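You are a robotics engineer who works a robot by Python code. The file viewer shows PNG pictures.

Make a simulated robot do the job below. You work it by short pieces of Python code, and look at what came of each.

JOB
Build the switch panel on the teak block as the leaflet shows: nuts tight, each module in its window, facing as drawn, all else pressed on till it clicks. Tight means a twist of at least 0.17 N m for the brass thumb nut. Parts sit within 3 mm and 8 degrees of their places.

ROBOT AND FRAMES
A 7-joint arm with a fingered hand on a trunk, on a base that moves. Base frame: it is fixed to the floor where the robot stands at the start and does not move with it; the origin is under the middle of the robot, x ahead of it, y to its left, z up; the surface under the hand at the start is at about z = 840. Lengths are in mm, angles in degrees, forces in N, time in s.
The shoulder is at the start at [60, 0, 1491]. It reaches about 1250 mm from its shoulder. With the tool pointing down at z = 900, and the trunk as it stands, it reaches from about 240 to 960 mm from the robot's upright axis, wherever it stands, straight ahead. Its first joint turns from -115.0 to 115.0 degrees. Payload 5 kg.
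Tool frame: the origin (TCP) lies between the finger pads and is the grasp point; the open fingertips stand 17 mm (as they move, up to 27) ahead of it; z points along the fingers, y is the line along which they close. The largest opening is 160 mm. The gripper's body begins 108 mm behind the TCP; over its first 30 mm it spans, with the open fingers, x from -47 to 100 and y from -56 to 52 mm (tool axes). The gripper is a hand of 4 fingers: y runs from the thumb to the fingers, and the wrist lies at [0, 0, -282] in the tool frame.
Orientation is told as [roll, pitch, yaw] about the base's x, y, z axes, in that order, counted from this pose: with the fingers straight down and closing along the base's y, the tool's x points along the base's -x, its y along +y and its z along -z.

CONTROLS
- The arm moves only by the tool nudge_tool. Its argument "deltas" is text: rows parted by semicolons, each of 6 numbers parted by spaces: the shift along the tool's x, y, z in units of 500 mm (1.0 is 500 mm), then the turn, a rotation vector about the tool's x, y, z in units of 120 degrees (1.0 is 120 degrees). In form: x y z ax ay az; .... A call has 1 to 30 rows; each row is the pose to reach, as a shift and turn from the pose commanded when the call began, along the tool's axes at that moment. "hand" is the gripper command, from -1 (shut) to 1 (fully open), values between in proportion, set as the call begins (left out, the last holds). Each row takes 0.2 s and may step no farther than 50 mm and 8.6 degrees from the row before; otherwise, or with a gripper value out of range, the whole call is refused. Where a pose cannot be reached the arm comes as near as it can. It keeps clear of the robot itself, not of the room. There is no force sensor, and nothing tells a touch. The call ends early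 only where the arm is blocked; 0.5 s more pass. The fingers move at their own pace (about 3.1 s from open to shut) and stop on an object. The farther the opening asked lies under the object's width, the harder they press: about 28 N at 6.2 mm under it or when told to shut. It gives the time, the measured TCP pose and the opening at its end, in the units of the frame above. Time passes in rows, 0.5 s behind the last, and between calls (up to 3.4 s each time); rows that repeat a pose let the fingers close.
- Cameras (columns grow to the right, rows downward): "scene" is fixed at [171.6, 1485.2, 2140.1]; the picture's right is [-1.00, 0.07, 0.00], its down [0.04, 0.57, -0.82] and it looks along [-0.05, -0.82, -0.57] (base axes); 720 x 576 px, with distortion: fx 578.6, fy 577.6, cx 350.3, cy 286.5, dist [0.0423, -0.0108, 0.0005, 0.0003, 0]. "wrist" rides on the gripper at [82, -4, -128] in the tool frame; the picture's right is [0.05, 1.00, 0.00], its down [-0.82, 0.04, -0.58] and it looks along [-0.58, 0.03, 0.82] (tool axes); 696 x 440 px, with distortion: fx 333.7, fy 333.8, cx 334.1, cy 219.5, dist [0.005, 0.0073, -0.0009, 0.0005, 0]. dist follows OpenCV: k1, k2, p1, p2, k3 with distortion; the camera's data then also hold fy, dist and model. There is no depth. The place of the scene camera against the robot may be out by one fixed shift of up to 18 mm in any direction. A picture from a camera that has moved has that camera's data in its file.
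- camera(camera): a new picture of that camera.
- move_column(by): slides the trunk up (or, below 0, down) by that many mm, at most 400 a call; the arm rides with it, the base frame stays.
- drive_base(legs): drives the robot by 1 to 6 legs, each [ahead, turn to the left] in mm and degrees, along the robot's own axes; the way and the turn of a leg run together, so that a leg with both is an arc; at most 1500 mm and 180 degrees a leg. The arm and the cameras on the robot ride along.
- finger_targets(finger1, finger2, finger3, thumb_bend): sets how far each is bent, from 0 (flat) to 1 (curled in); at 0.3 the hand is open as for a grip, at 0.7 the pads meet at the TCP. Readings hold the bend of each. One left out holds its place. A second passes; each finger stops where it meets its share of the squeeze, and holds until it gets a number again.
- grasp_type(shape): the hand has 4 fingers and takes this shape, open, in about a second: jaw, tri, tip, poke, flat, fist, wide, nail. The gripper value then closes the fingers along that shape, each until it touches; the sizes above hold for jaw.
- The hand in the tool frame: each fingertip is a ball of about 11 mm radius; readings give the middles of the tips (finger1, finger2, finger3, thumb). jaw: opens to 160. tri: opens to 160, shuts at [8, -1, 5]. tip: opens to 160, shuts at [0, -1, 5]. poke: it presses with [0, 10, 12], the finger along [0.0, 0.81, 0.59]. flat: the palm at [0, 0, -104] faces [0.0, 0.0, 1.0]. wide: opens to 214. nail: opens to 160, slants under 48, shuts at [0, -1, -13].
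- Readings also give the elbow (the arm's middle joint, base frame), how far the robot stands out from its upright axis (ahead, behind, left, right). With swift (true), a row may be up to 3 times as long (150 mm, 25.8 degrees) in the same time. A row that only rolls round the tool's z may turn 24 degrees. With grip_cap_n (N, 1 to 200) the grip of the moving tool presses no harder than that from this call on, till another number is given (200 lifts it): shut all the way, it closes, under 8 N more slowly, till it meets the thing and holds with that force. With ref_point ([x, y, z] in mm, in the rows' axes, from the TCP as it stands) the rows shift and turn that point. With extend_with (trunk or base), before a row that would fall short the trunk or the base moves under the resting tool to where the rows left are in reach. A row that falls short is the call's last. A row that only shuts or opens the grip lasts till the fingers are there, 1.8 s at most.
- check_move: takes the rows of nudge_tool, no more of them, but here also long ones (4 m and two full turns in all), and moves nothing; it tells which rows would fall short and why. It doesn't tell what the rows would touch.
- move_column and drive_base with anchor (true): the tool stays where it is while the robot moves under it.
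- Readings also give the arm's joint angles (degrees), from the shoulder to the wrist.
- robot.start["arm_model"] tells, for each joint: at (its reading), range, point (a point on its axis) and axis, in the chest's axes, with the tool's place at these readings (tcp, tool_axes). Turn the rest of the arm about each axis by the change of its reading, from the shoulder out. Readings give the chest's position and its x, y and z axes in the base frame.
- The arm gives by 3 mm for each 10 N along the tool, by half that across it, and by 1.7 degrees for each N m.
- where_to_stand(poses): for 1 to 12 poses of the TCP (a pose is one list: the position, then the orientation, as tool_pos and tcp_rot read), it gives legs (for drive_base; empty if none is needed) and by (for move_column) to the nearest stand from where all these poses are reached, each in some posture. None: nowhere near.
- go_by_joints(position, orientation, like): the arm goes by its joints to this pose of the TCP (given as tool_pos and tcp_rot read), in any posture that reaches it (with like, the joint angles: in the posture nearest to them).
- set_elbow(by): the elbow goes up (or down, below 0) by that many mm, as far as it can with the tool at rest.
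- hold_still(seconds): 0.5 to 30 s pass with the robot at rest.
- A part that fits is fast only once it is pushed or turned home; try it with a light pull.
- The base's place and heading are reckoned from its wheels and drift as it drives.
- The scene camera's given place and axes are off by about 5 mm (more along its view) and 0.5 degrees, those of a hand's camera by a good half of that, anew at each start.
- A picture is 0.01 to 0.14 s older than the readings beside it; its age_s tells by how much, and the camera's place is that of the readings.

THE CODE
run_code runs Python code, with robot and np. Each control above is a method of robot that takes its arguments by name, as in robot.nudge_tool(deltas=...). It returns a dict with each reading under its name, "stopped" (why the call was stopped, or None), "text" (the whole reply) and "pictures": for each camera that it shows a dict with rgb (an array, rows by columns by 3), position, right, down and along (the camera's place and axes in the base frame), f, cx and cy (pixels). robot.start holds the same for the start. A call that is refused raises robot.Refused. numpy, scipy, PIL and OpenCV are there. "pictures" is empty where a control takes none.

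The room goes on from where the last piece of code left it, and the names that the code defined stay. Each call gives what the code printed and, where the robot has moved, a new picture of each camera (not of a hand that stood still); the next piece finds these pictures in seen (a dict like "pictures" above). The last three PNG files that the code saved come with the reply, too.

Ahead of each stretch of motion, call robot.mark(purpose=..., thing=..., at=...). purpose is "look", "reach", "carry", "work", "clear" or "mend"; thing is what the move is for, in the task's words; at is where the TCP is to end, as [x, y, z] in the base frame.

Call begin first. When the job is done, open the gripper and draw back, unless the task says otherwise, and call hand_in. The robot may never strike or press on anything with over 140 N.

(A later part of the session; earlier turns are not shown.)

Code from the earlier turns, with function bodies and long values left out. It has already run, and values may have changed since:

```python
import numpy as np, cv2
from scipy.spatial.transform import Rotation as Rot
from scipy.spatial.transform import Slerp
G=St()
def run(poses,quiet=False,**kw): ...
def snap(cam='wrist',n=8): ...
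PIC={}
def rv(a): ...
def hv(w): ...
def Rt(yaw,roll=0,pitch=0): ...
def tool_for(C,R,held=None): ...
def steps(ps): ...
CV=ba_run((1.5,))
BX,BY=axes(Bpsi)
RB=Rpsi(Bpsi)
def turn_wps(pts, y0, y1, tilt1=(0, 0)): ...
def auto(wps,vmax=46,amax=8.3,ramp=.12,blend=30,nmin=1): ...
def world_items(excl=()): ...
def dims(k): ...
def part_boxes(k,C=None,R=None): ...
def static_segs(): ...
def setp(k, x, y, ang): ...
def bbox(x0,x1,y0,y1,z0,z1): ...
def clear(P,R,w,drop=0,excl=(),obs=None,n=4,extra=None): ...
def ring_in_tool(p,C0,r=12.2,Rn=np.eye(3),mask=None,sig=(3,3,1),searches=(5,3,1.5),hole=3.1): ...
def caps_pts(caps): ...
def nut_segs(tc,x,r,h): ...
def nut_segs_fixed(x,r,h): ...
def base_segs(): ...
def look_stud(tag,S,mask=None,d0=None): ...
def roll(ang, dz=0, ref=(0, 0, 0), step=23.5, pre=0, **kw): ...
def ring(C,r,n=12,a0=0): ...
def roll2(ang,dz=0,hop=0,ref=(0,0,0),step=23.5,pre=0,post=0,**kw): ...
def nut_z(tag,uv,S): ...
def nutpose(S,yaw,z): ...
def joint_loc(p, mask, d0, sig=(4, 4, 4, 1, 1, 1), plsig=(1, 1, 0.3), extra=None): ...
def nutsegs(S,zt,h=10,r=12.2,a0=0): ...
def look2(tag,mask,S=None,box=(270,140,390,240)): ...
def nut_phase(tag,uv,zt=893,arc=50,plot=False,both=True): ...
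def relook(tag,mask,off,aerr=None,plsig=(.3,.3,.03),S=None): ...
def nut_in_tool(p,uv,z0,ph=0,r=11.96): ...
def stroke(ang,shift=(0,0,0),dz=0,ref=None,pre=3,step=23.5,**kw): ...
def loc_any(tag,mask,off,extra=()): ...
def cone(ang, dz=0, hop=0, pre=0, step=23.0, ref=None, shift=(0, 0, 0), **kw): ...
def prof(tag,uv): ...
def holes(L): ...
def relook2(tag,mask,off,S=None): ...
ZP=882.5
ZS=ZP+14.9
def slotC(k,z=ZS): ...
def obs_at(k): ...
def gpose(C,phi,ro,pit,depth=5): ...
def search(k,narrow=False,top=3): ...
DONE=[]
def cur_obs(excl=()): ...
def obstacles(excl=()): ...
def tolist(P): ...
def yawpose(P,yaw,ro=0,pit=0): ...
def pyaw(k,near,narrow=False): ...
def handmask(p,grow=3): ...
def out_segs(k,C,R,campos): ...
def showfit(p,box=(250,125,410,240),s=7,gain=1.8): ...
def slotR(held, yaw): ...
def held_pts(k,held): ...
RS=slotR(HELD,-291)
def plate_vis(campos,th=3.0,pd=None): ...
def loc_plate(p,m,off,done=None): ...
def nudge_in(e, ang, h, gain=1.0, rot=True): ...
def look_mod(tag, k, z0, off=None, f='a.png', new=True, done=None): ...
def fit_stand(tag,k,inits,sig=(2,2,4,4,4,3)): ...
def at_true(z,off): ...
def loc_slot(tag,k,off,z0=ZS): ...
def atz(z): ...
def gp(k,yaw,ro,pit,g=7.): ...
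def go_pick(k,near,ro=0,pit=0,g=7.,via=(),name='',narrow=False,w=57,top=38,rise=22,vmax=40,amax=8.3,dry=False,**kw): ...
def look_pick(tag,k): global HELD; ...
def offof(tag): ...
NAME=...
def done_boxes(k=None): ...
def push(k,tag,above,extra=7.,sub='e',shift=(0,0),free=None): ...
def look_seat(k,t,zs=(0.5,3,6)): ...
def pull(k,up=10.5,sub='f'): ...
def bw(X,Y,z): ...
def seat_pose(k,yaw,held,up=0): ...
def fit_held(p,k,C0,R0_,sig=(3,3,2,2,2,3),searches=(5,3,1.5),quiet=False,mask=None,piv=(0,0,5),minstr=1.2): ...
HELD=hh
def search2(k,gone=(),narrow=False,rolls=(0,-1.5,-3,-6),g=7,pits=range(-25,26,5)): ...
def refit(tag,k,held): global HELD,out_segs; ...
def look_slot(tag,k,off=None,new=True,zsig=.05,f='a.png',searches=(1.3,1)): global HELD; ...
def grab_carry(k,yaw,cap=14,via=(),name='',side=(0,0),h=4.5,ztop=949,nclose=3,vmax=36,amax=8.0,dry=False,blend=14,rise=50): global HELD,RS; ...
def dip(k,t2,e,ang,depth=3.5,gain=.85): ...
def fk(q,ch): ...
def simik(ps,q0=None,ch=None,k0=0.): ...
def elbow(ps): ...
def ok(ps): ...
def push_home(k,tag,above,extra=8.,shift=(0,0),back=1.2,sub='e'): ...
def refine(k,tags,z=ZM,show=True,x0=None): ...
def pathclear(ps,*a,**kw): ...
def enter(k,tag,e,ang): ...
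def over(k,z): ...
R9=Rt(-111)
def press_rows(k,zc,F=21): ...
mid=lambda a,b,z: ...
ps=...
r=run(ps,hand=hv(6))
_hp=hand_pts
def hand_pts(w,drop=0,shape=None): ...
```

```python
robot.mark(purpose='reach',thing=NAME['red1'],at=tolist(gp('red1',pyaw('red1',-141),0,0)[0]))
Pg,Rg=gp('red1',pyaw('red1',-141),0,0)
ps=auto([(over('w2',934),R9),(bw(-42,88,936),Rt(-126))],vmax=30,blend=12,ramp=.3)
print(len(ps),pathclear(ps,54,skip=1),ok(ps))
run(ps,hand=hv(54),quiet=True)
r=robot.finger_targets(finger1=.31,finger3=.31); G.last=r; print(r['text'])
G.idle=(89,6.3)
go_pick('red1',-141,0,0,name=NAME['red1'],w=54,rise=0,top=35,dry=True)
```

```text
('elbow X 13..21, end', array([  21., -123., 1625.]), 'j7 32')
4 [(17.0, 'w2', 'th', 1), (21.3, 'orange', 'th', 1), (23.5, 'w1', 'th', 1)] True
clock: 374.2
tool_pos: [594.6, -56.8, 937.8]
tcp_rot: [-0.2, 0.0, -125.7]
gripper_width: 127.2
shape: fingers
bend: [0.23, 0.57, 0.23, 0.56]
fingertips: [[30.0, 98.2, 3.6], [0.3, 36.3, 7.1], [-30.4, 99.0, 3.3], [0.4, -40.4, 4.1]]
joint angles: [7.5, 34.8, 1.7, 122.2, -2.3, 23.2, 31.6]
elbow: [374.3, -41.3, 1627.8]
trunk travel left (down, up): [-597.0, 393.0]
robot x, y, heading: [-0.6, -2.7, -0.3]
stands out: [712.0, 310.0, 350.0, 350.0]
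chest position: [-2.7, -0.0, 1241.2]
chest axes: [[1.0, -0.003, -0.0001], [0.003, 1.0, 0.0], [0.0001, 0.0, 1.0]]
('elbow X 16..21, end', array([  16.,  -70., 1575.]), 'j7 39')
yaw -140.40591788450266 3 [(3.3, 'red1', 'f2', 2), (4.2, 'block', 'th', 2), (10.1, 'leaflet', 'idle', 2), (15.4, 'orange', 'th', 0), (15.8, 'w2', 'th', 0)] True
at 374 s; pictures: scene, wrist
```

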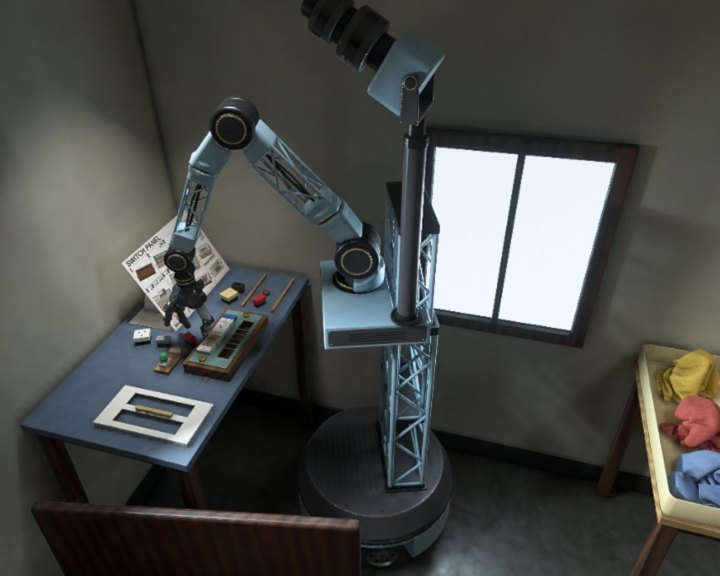

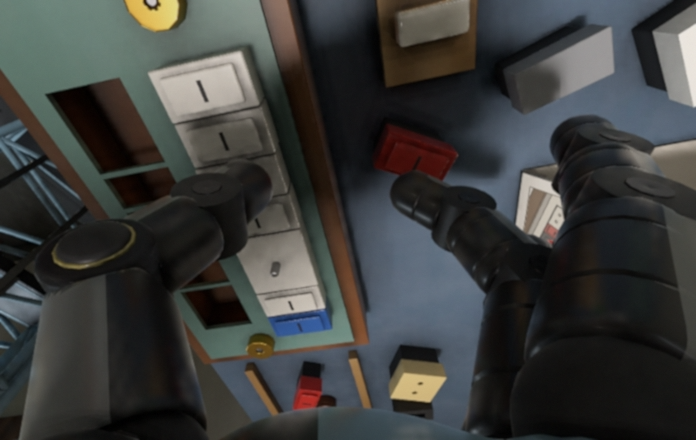

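```python
r=robot.camera(camera='wrist'); print(r.get('fingertips'),r.get('bend'))
Pg,Rg=gp('red1',pyaw('red1',-141),0,0); Pg=Pg+Rg@[0,1.4,0]
ps=auto([(Pg+[0,0,38],Rg),(Pg,Rg)],blend=14,vmax=20,ramp=.3)
G.idle=(93,5.5)
print(len(ps),pathclear(ps,53,n=5),ok(ps))
r=run(ps); G.yaw=-140.4; G.g=7; print(r['fingertips'],r['bend'])
p=look_pick('red1a','red1')
```

```text
None None
('elbow X 17..21, end', array([  17.,  -70., 1574.]), 'j7 39')
7 [(2.9, 'red1', 'th', 6), (5.8, 'block', 'th', 6), (6.9, 'leaflet', 'idle', 6), (16.5, 'w2', 'th', 1), (16.9, 'orange', 'th', 1)] True
t=376.1 pos [633.4, -95.7, 882.0] rot [-0.3, 0.1, -140.2] w 117.1 err [-0.6  0.1  1.6] aerr [0.3 0.1 0.2] stopped None
[[30.0, 89.3, 6.8], [0.3, 36.3, 7.1], [-29.6, 89.1, 6.9], [0.4, -40.4, 4.1]] [0.31, 0.57, 0.31, 0.56]
red1 in tool [-0.94 -0.59  7.81] err [-1.24  1.11  0.81] dyaw -0.8 med 0.22 | top vs pinch (world) [-1.14 -0.56 -2.81]
at 376 s; pictures: scene, wrist, a.png
```

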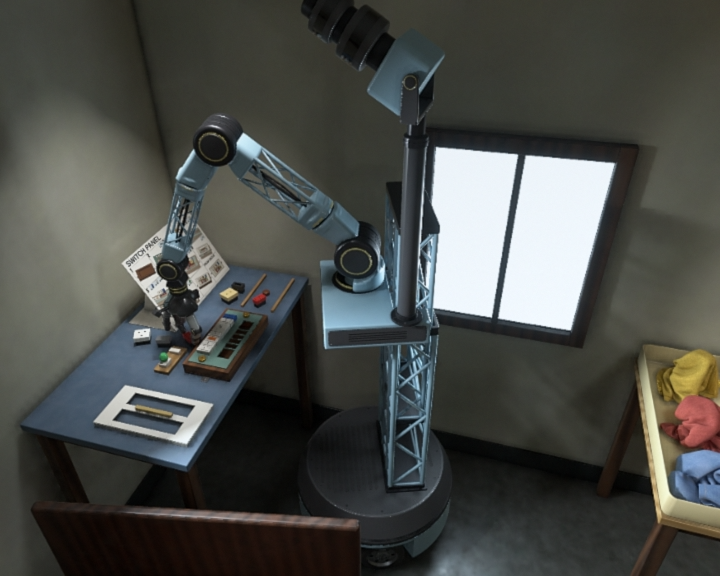

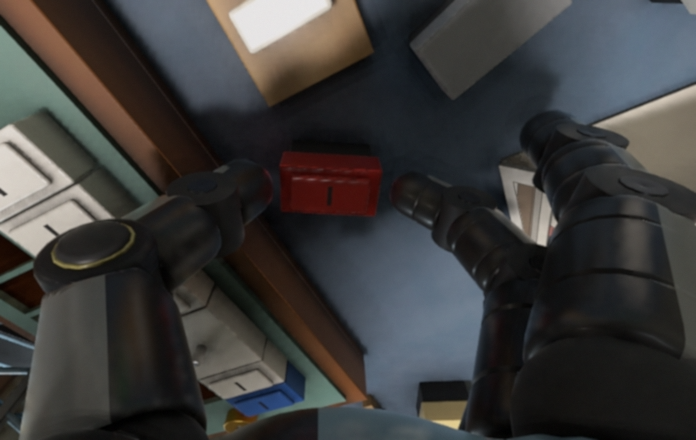

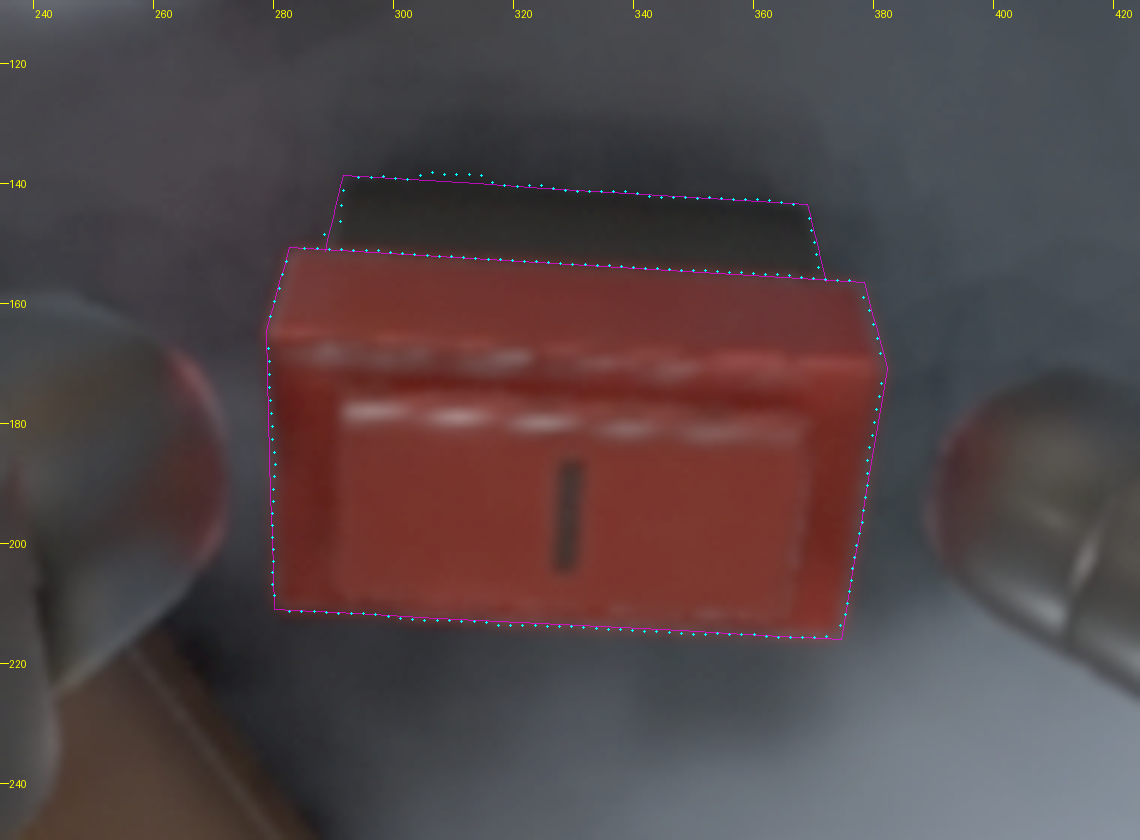

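```python
r=robot.finger_targets(finger2=.66,thumb_bend=.66); G.last=r; print(r['clock'],r['fingertips'],r['bend'],r['tool_pos'])
PIC['red1a2']=snap('wrist',12); h0=HELD; refit('red1a2','red1',h0)
```

```text
377.2 [[30.0, 89.3, 6.8], [0.4, 39.0, 9.5], [-29.6, 89.1, 6.9], [0.0, -25.6, 4.6]] [0.31, 0.55, 0.31, 0.65] [632.4, -95.8, 882.3]
in grip [-0.23  1.59  7.28] expected [-0.94 -0.59  7.81] turned [ 0.84 -0.35 -1.03] sd [0.16 0.1  0.31 0.65 0.15 0.31]
at 377 s; pictures: scene, wrist, b.png
```

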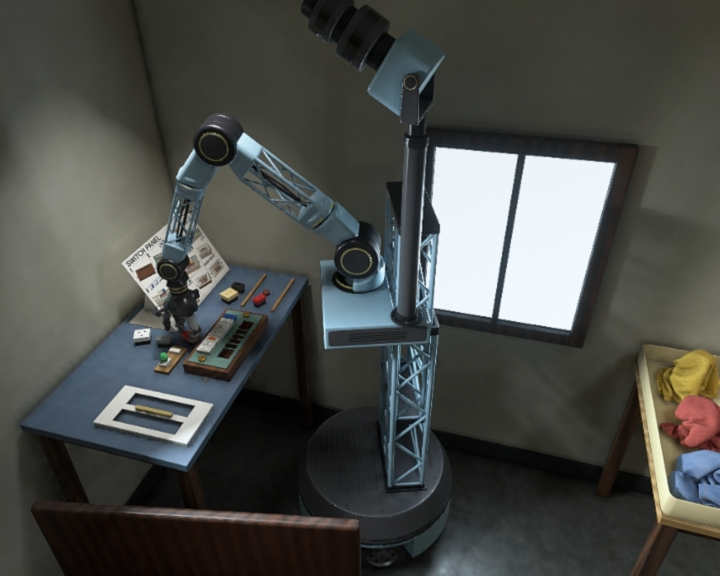

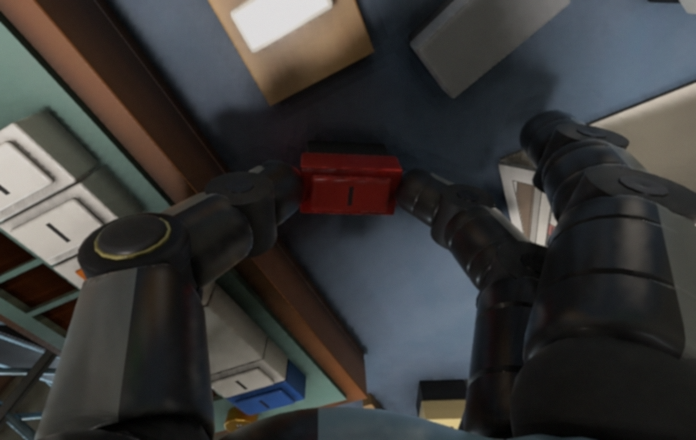

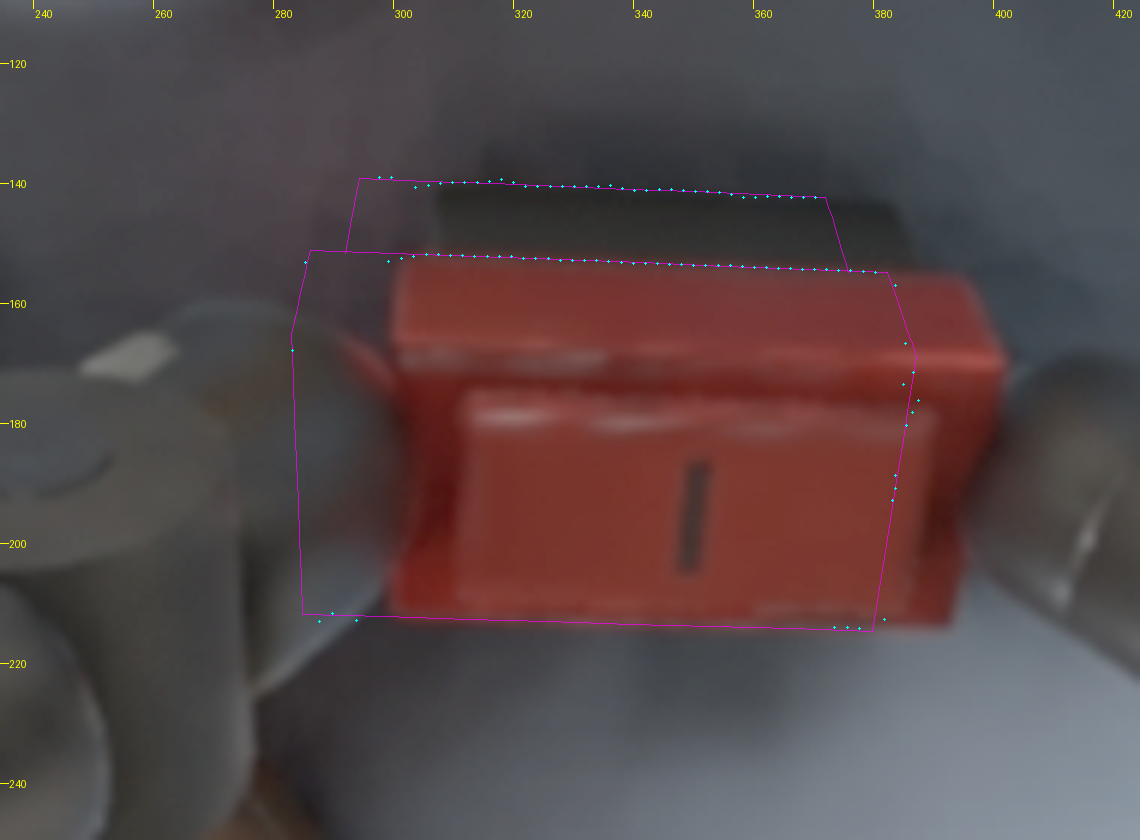

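```python
_hm=handmask
refit('red1a2','red1',(h0[0]+[0,9,0],rv([0,0,1])@h0[1]))
def carry(k,yaw,via=(),side=(0,0),h=5,ztop=955,rise=50,dry=False,w=44,blend=14,vmax=36):
    global RS
    held=HELD; RS=slotR(held,yaw); Ph,Rh=tool_for(slotC(k,ZP+34.9+h)+side[0]*BX+side[1]*BY,RS,held); Ph=Ph-G.off
    up=np.r_[G.P[:2],min(ztop,G.P[2]+rise)]; ov=np.r_[Ph[:2],ztop]
    ps=auto([(up,G.R)]+list(via)+[(ov,Rh),(Ph,Rh)],blend=blend,vmax=vmax,amax=8,ramp=.2)
    print(len(ps),pathclear(ps,w,drop=18,excl=(k,'table'),n=5,extra=held_pts(k,held)),ok(ps))
    if dry: return
    robot.mark(purpose='carry',thing=NAME[k],at=tolist(Ph-[0,0,h+6]))
    r=run(ps); G.yaw=yaw; print(r['fingertips'])
    PIC[k+'b']=snap('wrist',16); refit(k+'b',k,held)
    return look_slot(k+'b',k,new=False)
G.idle=(89,6.8)
via=[(bw(-24,105,958),Rt(-134))]
carry('red1',-111,via=via,ztop=958,dry=True)
```

```text
in grip [-0.85  8.66  8.76] expected [-0.94  8.41  7.81] turned [ 2.11 -0.17 -1.3 ] sd [0.11 0.05 0.21 0.24 0.13 0.14]
('elbow X 3..30, end', array([   3., -171., 1657.]), 'j7 29')
9 [(5.0, 'block', 'held', 8), (11.6, 'leaflet', 'idle', 0), (14.2, 'w3', 'held', 5), (15.4, 'w2', 'idle', 8), (17.3, 'w1', 'idle', 8)] True
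at 377 s; pictures: scene, wrist, b.png
```

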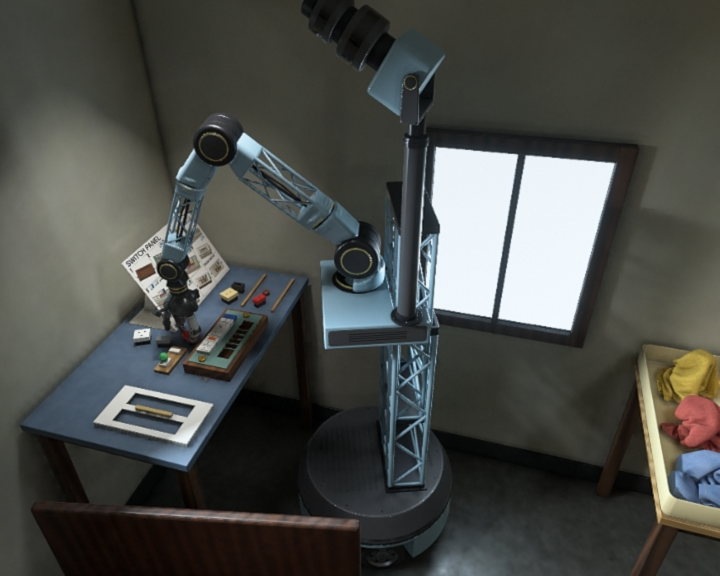

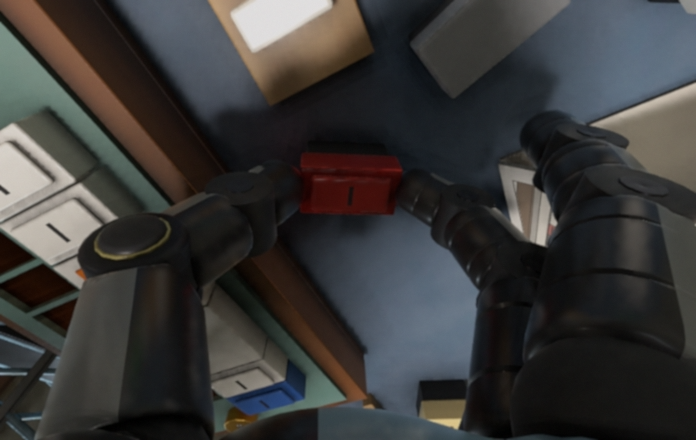

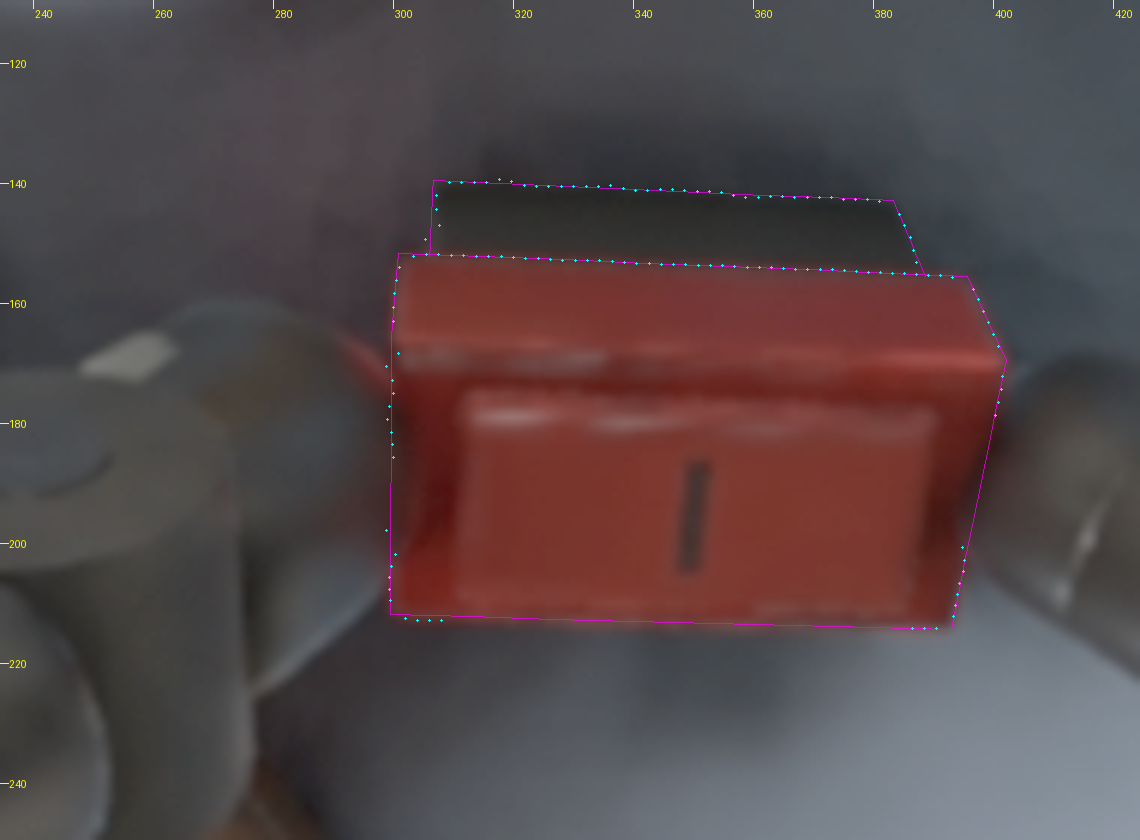

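```python
robot.mark(purpose='carry',thing=NAME['red1'],at=tolist(slotC('red1',ZS+22)))
Ps=G.P.copy(); r=run([(Ps+[0,0,z],G.R) for z in(4,12)]); print(r['fingertips'],r['bend'])
PIC['red1a3']=snap('wrist',12); refit('red1a3','red1',HELD)
```

```text
t=378.2 pos [632.8, -96.9, 894.1] rot [-0.3, 0.1, -140.2] w 100.8 err [-1.2 -1.1  1.7] aerr [0.3 0.1 0.2] stopped None
[[30.0, 89.3, 6.8], [0.1, 41.9, 9.9], [-29.6, 89.1, 6.9], [-0.4, -23.5, 4.5]] [0.31, 0.54, 0.31, 0.65]
in grip [-0.9  11.04  9.12] expected [-0.85  8.66  8.76] turned [ 3.08 -0.14  0.04] sd [0.12 0.06 0.2  0.24 0.14 0.14]
at 378 s; pictures: scene, wrist, b.png
```

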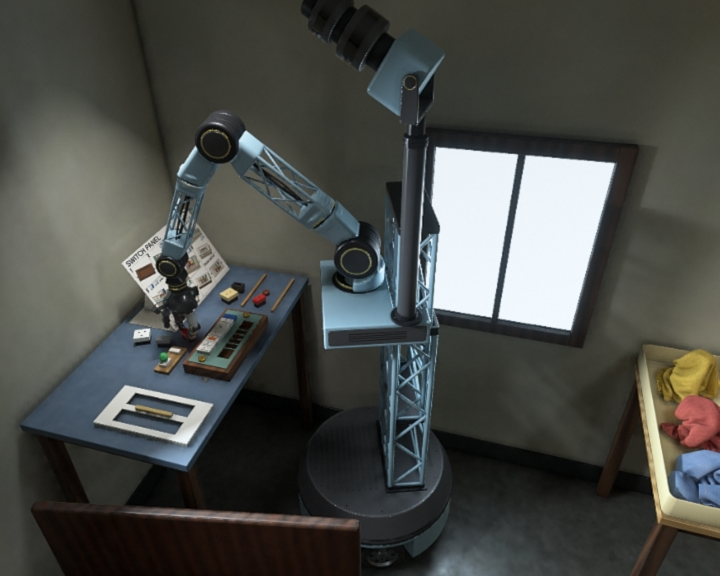

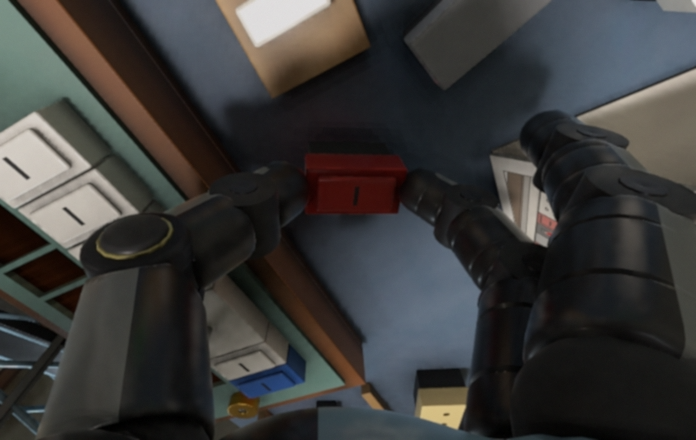

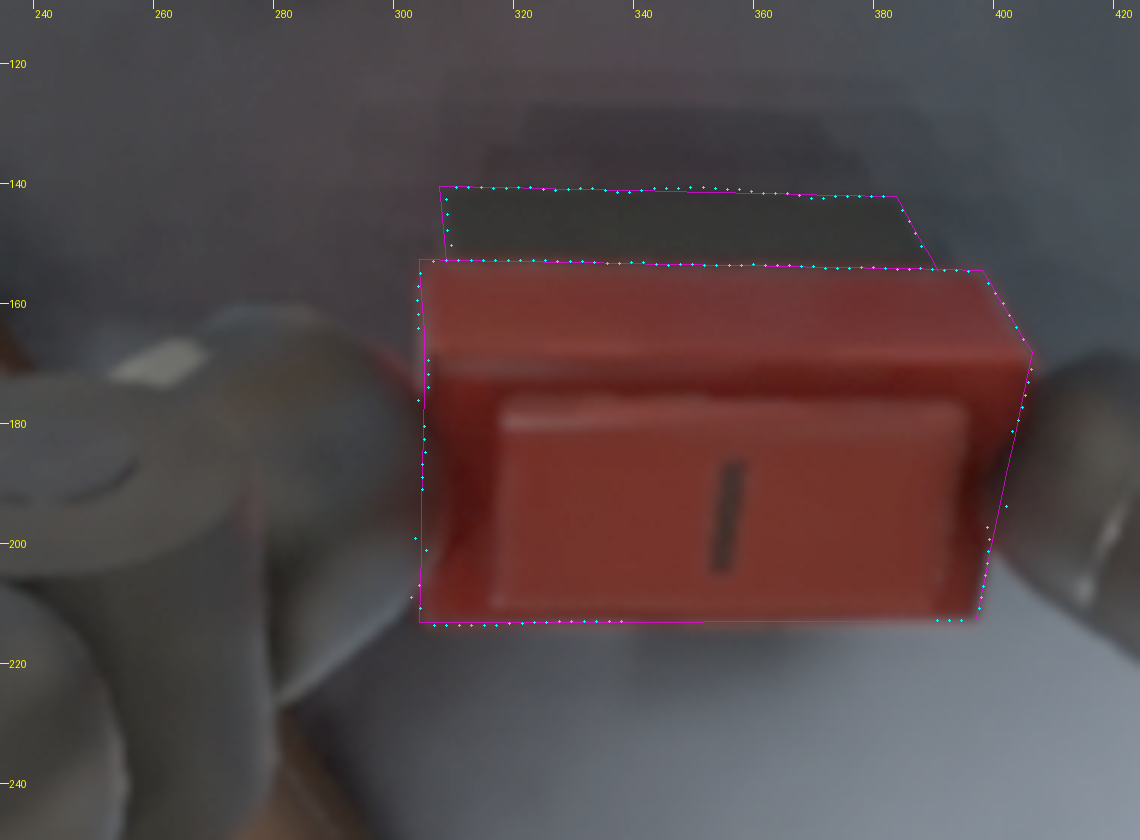

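```python
c,e,ang=carry('red1',-111,via=via,ztop=960,rise=40,h=7,vmax=30)
```

```text
('elbow X -10..30, end', array([ -10., -182., 1660.]), 'j7 32')
11 [(7.0, 'block', 'held', 10), (13.5, 'leaflet', 'idle', 0), (15.0, 'w3', 'held', 6), (18.5, 'orange', 'held', 6), (20.1, 'w2', 'held', 7)] True
t=380.8 pos [471.2, -13.3, 931.7] rot [5.4, -0.2, -110.5] w 100.7 err [-0.9 -1.9  0.1] aerr [ 0.1  0.2 -0. ] stopped None
[[30.0, 89.3, 6.8], [0.1, 41.9, 9.9], [-29.6, 89.1, 6.9], [-0.4, -23.5, 4.5]]
in grip [-0.9  11.1   9.08] expected [-0.9  11.04  9.12] turned [-0.16  0.49  0.01] sd [0.12 0.06 0.21 0.24 0.13 0.15]
red1b held [-0.91 11.11  9.08] (0.11) | bottom vs window [ 0.15 -1.17  6.19] tilt [0.04 0.5  0.02] | true-cmd [-3.31 -1.07 -0.03] med 0.16 n 328
at 381 s; pictures: scene, wrist, b.png, a.png
```

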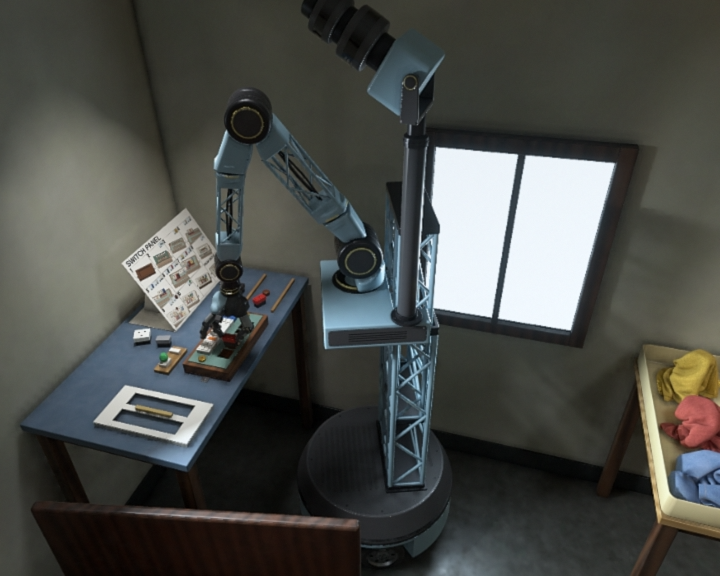

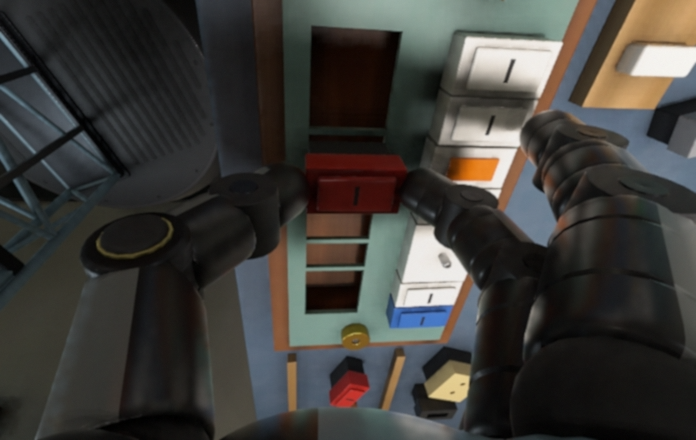

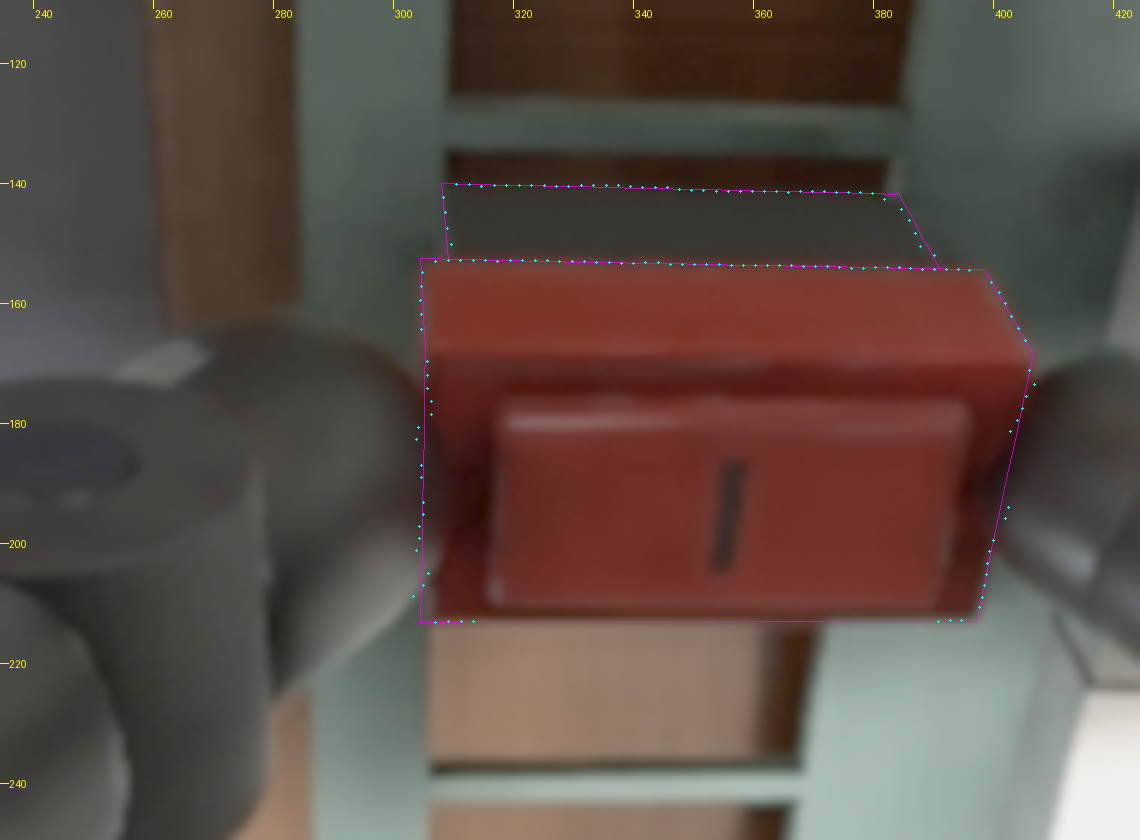

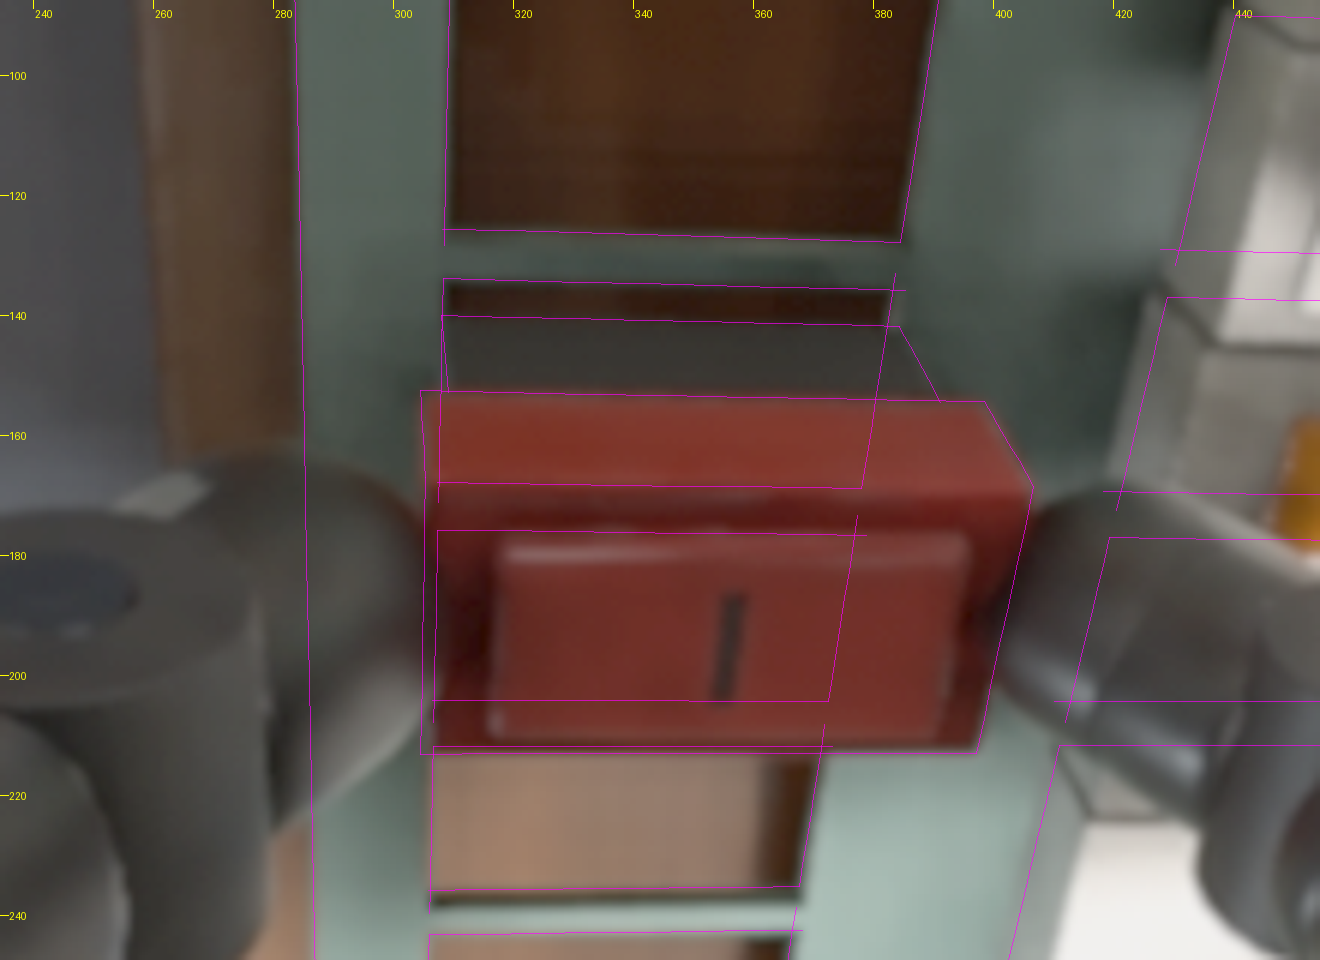

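```python
x=enter('red1','red1b',e,ang)
```

```text
red1c held [-0.84 11.14  9.1 ] (0.14) | bottom vs window [-0.26  0.34  2.01] tilt [ 0.11 -0.54  0.09] | true-cmd [-2.64 -0.58  0.14] med 0.16 n 342
red1d true [470.19 -12.33 922.48] true-cmd [-2.55 -0.79  0.79] med 0.15
bottom if unshifted [ 0.17  0.16 -2.86]
red1d red1 offset [-2.04 -0.75] above seat 22.32 tilt [-4.44  2.97 -2.28] sd [0.16 0.06 0.21 0.29 1.01 0.18]
give [0.16 0.15 0.65]
at 382 s; pictures: scene, wrist, a.png
```

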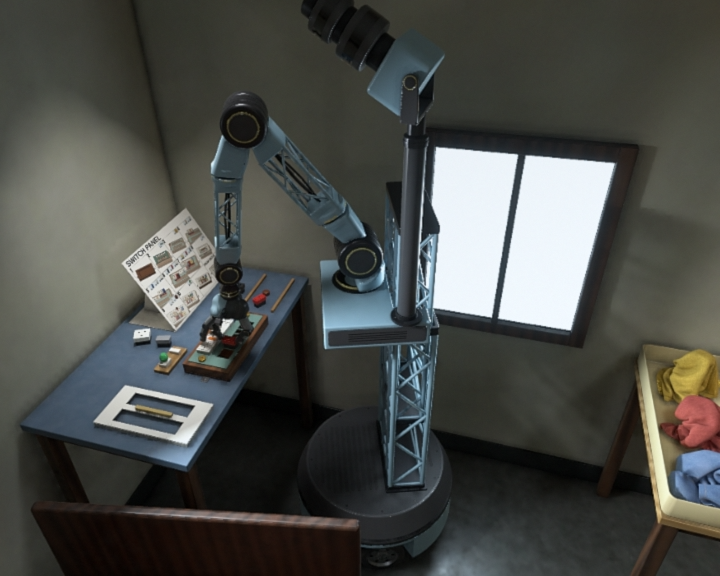

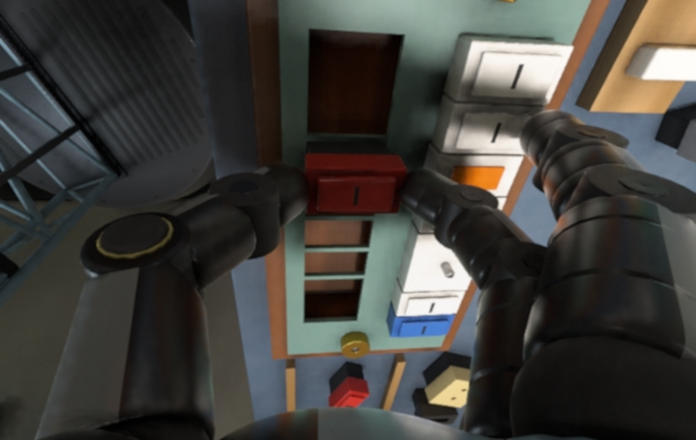

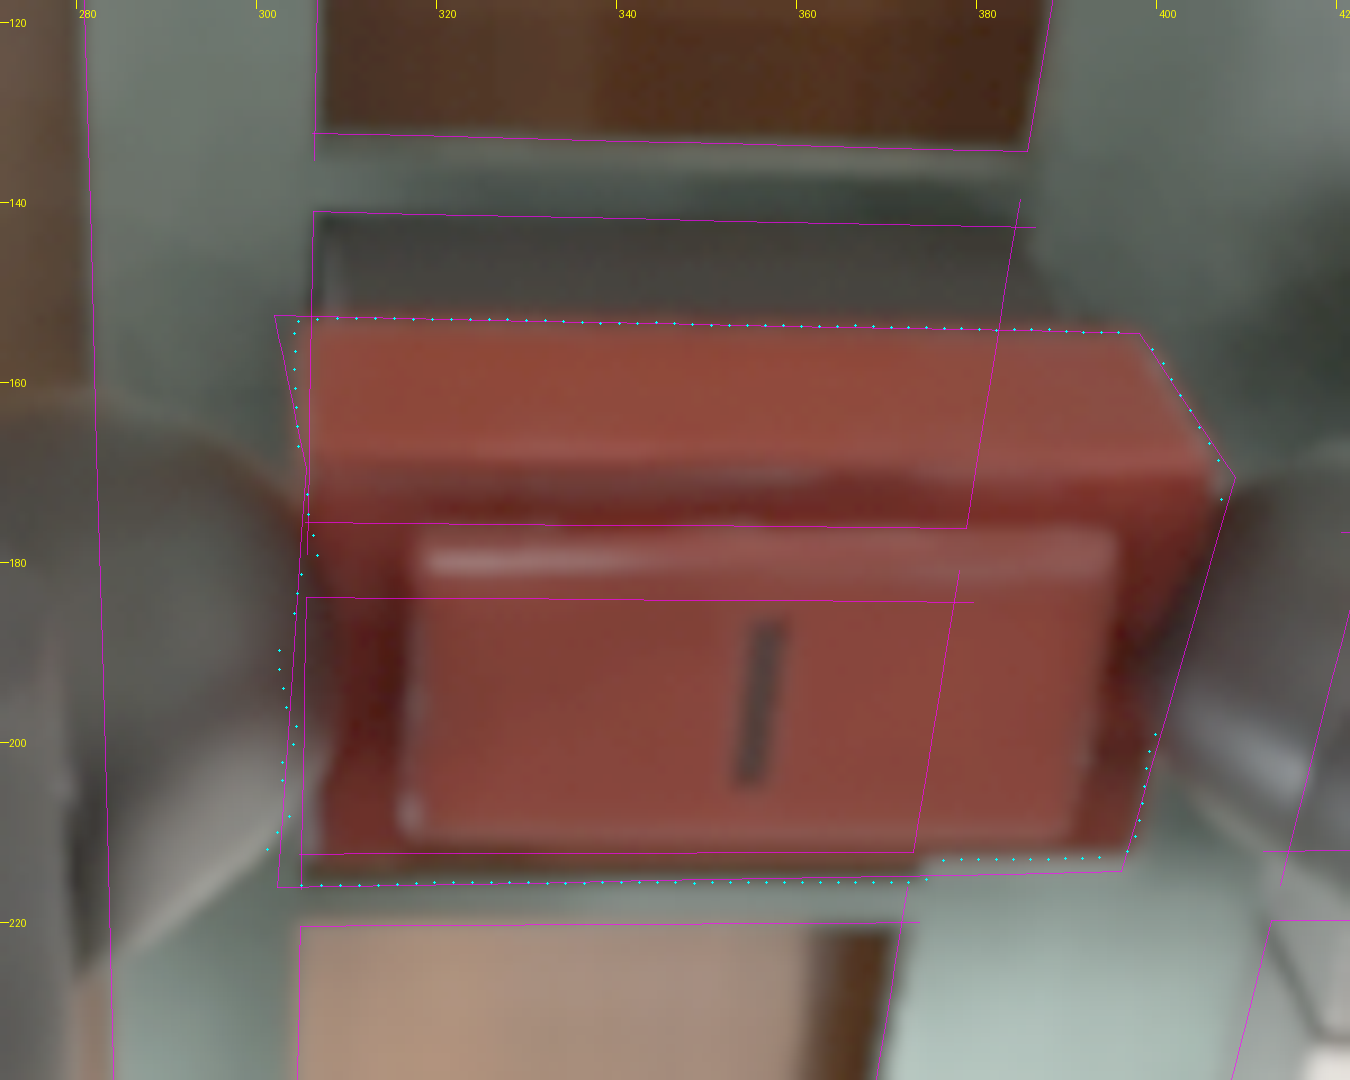

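```python
def slide(k,d=7.,shift=(0,0),tag='d'):
    robot.mark(purpose='work',thing=NAME[k],at=tolist(G.P-[0,0,d])); Ps=G.P+shift[0]*BX+shift[1]*BY; G.free=offof(k+tag)[2]-.3
    r=run([(Ps-[0,0,z*d],G.R) for z in(.4,.8,1)]); print(r['fingertips'])
    return look_seat(k,k+'e',zs=(9,11,13))
slide('red1',7.5)
```

```text
t=383.3 pos [471.8, -11.9, 916.1] rot [5.6, -0.7, -110.5] w 100.1 err [-0.9 -0.4  1.9] aerr [-0.2  0.  -0. ] stopped None
[[30.0, 89.3, 6.8], [0.1, 41.9, 9.9], [-29.6, 89.1, 6.9], [-0.1, -22.0, 4.8]]
red1e true [470.17 -12.12 916.92] true-cmd [-2.58 -0.58  2.73] med 0.18
force about 7 N
red1e red1 offset [-0.29 -0.  ] above seat 12.41 tilt [0.63 0.6  0.47] sd [0.16 0.07 0.18 0.39 0.79 0.23]
at 383 s; pictures: scene, wrist, a.png
```

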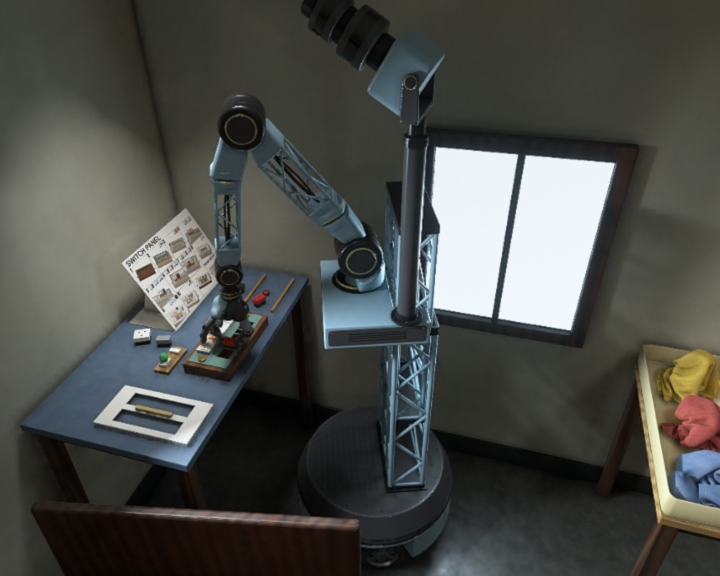

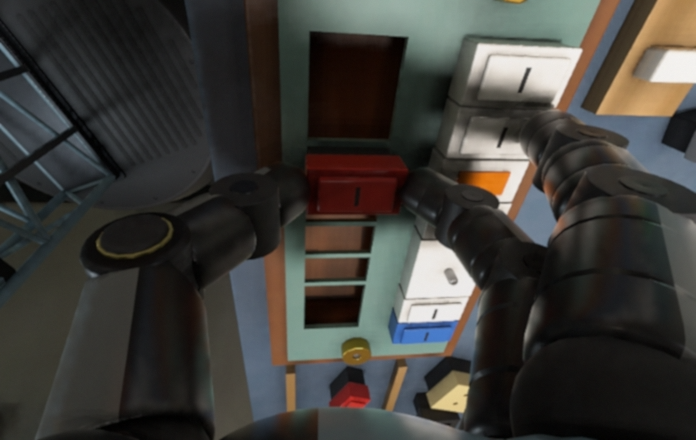

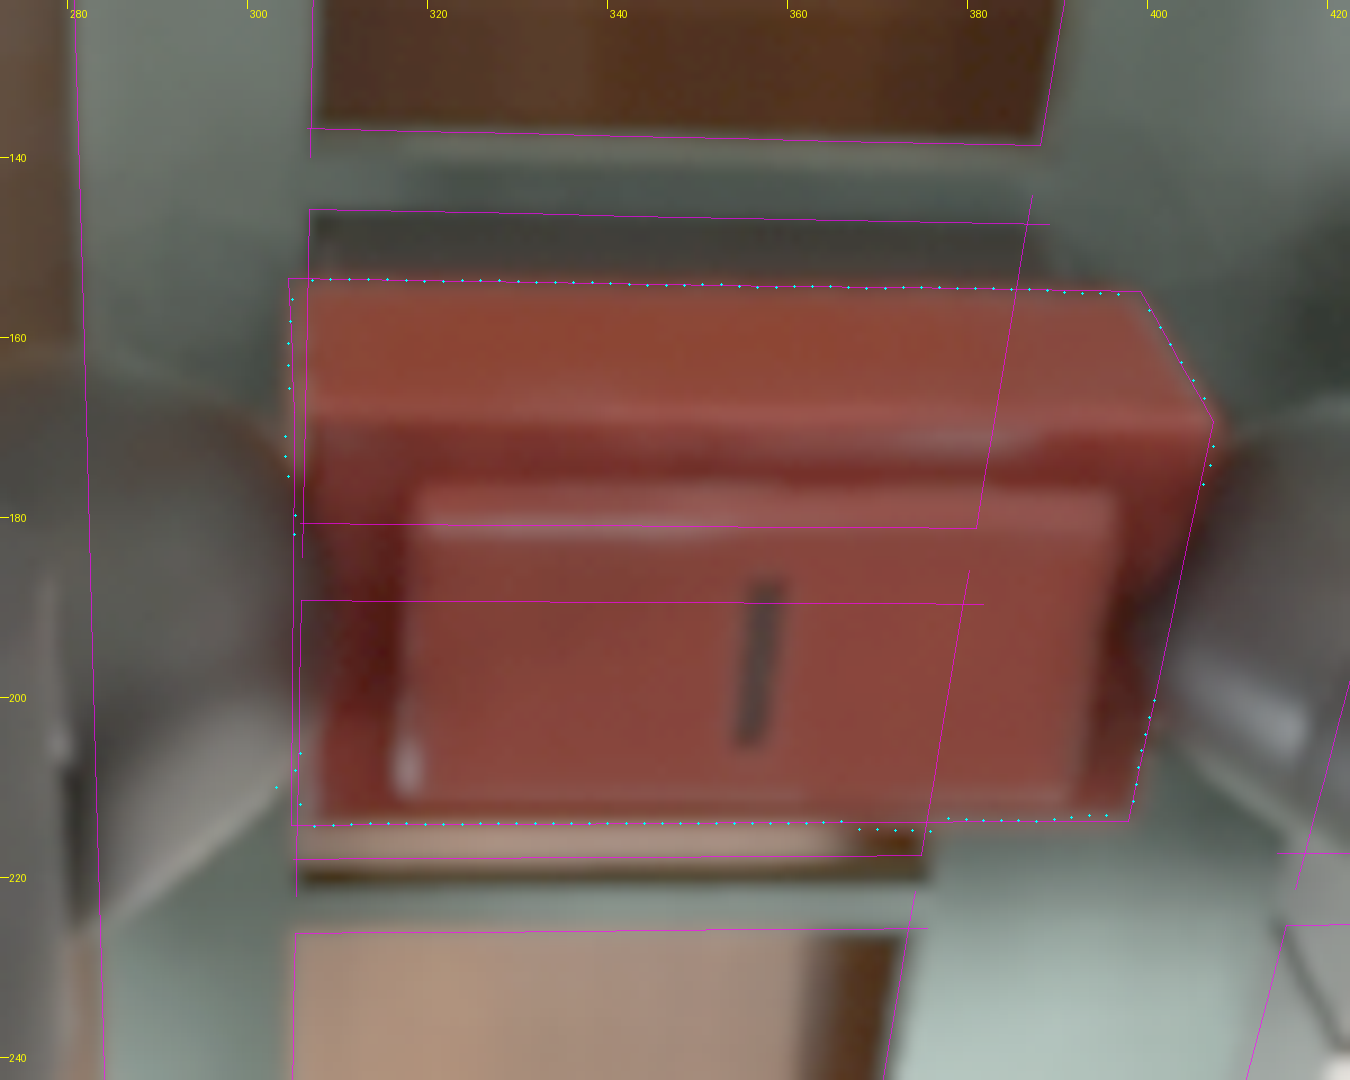

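```python
def top_press(k,R,up,zc=920.9,F=24,wopen=54,nclose=5,off=None,w=6,last=True):
    off=G.off if off is None else off
    at=lambda z:slotC(k,z)-off+R@[0,1.5,0]*[1,1,0]; z0=zc+up+4
    Pr=np.r_[G.P[:2],z0-off[2]]
    robot.mark(purpose='clear',thing=NAME[k],at=tolist(Pr))
    run([(G.P+[0,0,2.5],G.R),(G.P*.5+Pr*.5,G.R),(Pr,G.R)],hand=hv(wopen),quiet=True)
    Sl=Slerp([0,1],Rot.from_matrix([G.R,R])); ps=[(Pr+(at(z0)-Pr)*f,Sl(f).as_matrix()) for f in np.minimum(np.arange(1,nclose+1)/(nclose-1),1)]
    z1=zc-F*.33; n=int(np.ceil((z0-z1)/6)); ps+=[(at(z),R) for z in np.linspace(z0,z1,n+1)[1:]]+[(at(z1-.3),R)]
    robot.mark(purpose='work',thing=NAME[k],at=tolist(at(zc)))
    r=run(ps,hand=hv(w)); print(r['fingertips'],r['shape']); G.free=off[2]
    t=k+'t'; PIC[t]=snap('wrist',16); loc_slot(t,k,np.array(r['tool_pos'])-G.P+[-.7,-.2,.2]); print('force about %.0f N'%((offof(t)[2]-G.free)/.3))
    return fit_stand(t,k,[[0,0,ZS+z,0,0,0] for z in(0,3)],sig=(.6,1,4,2,1,1))
G.idle=None
top_press('red1',Rt(-111),13,wopen=74,nclose=6,off=np.array([-2.6,-.7,.6]))
```

```text
t=387.5 pos [485.6, -18.3, 917.9] rot [0.7, 0.3, -110.9] w 8.6 err [ 0.7 -0.9  5.8] aerr [ 0.  -0.8  0.1] stopped None
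[[29.9, 99.7, 1.9], [-0.7, 14.3, 6.5], [-29.8, 99.1, 3.5], [-0.1, -8.3, 0.0]] tip
red1t true [485.64 -18.52 918.48] true-cmd [ 0.75 -1.13  6.4 ] med 0.13
force about 19 N
red1t red1 offset [-0.14 -0.61] above seat 1.19 tilt [-0.8   0.93 -0.53] sd [0.21 0.07 0.34 1.06 0.9  0.44]
at 387 s; pictures: scene, wrist, a.png
```

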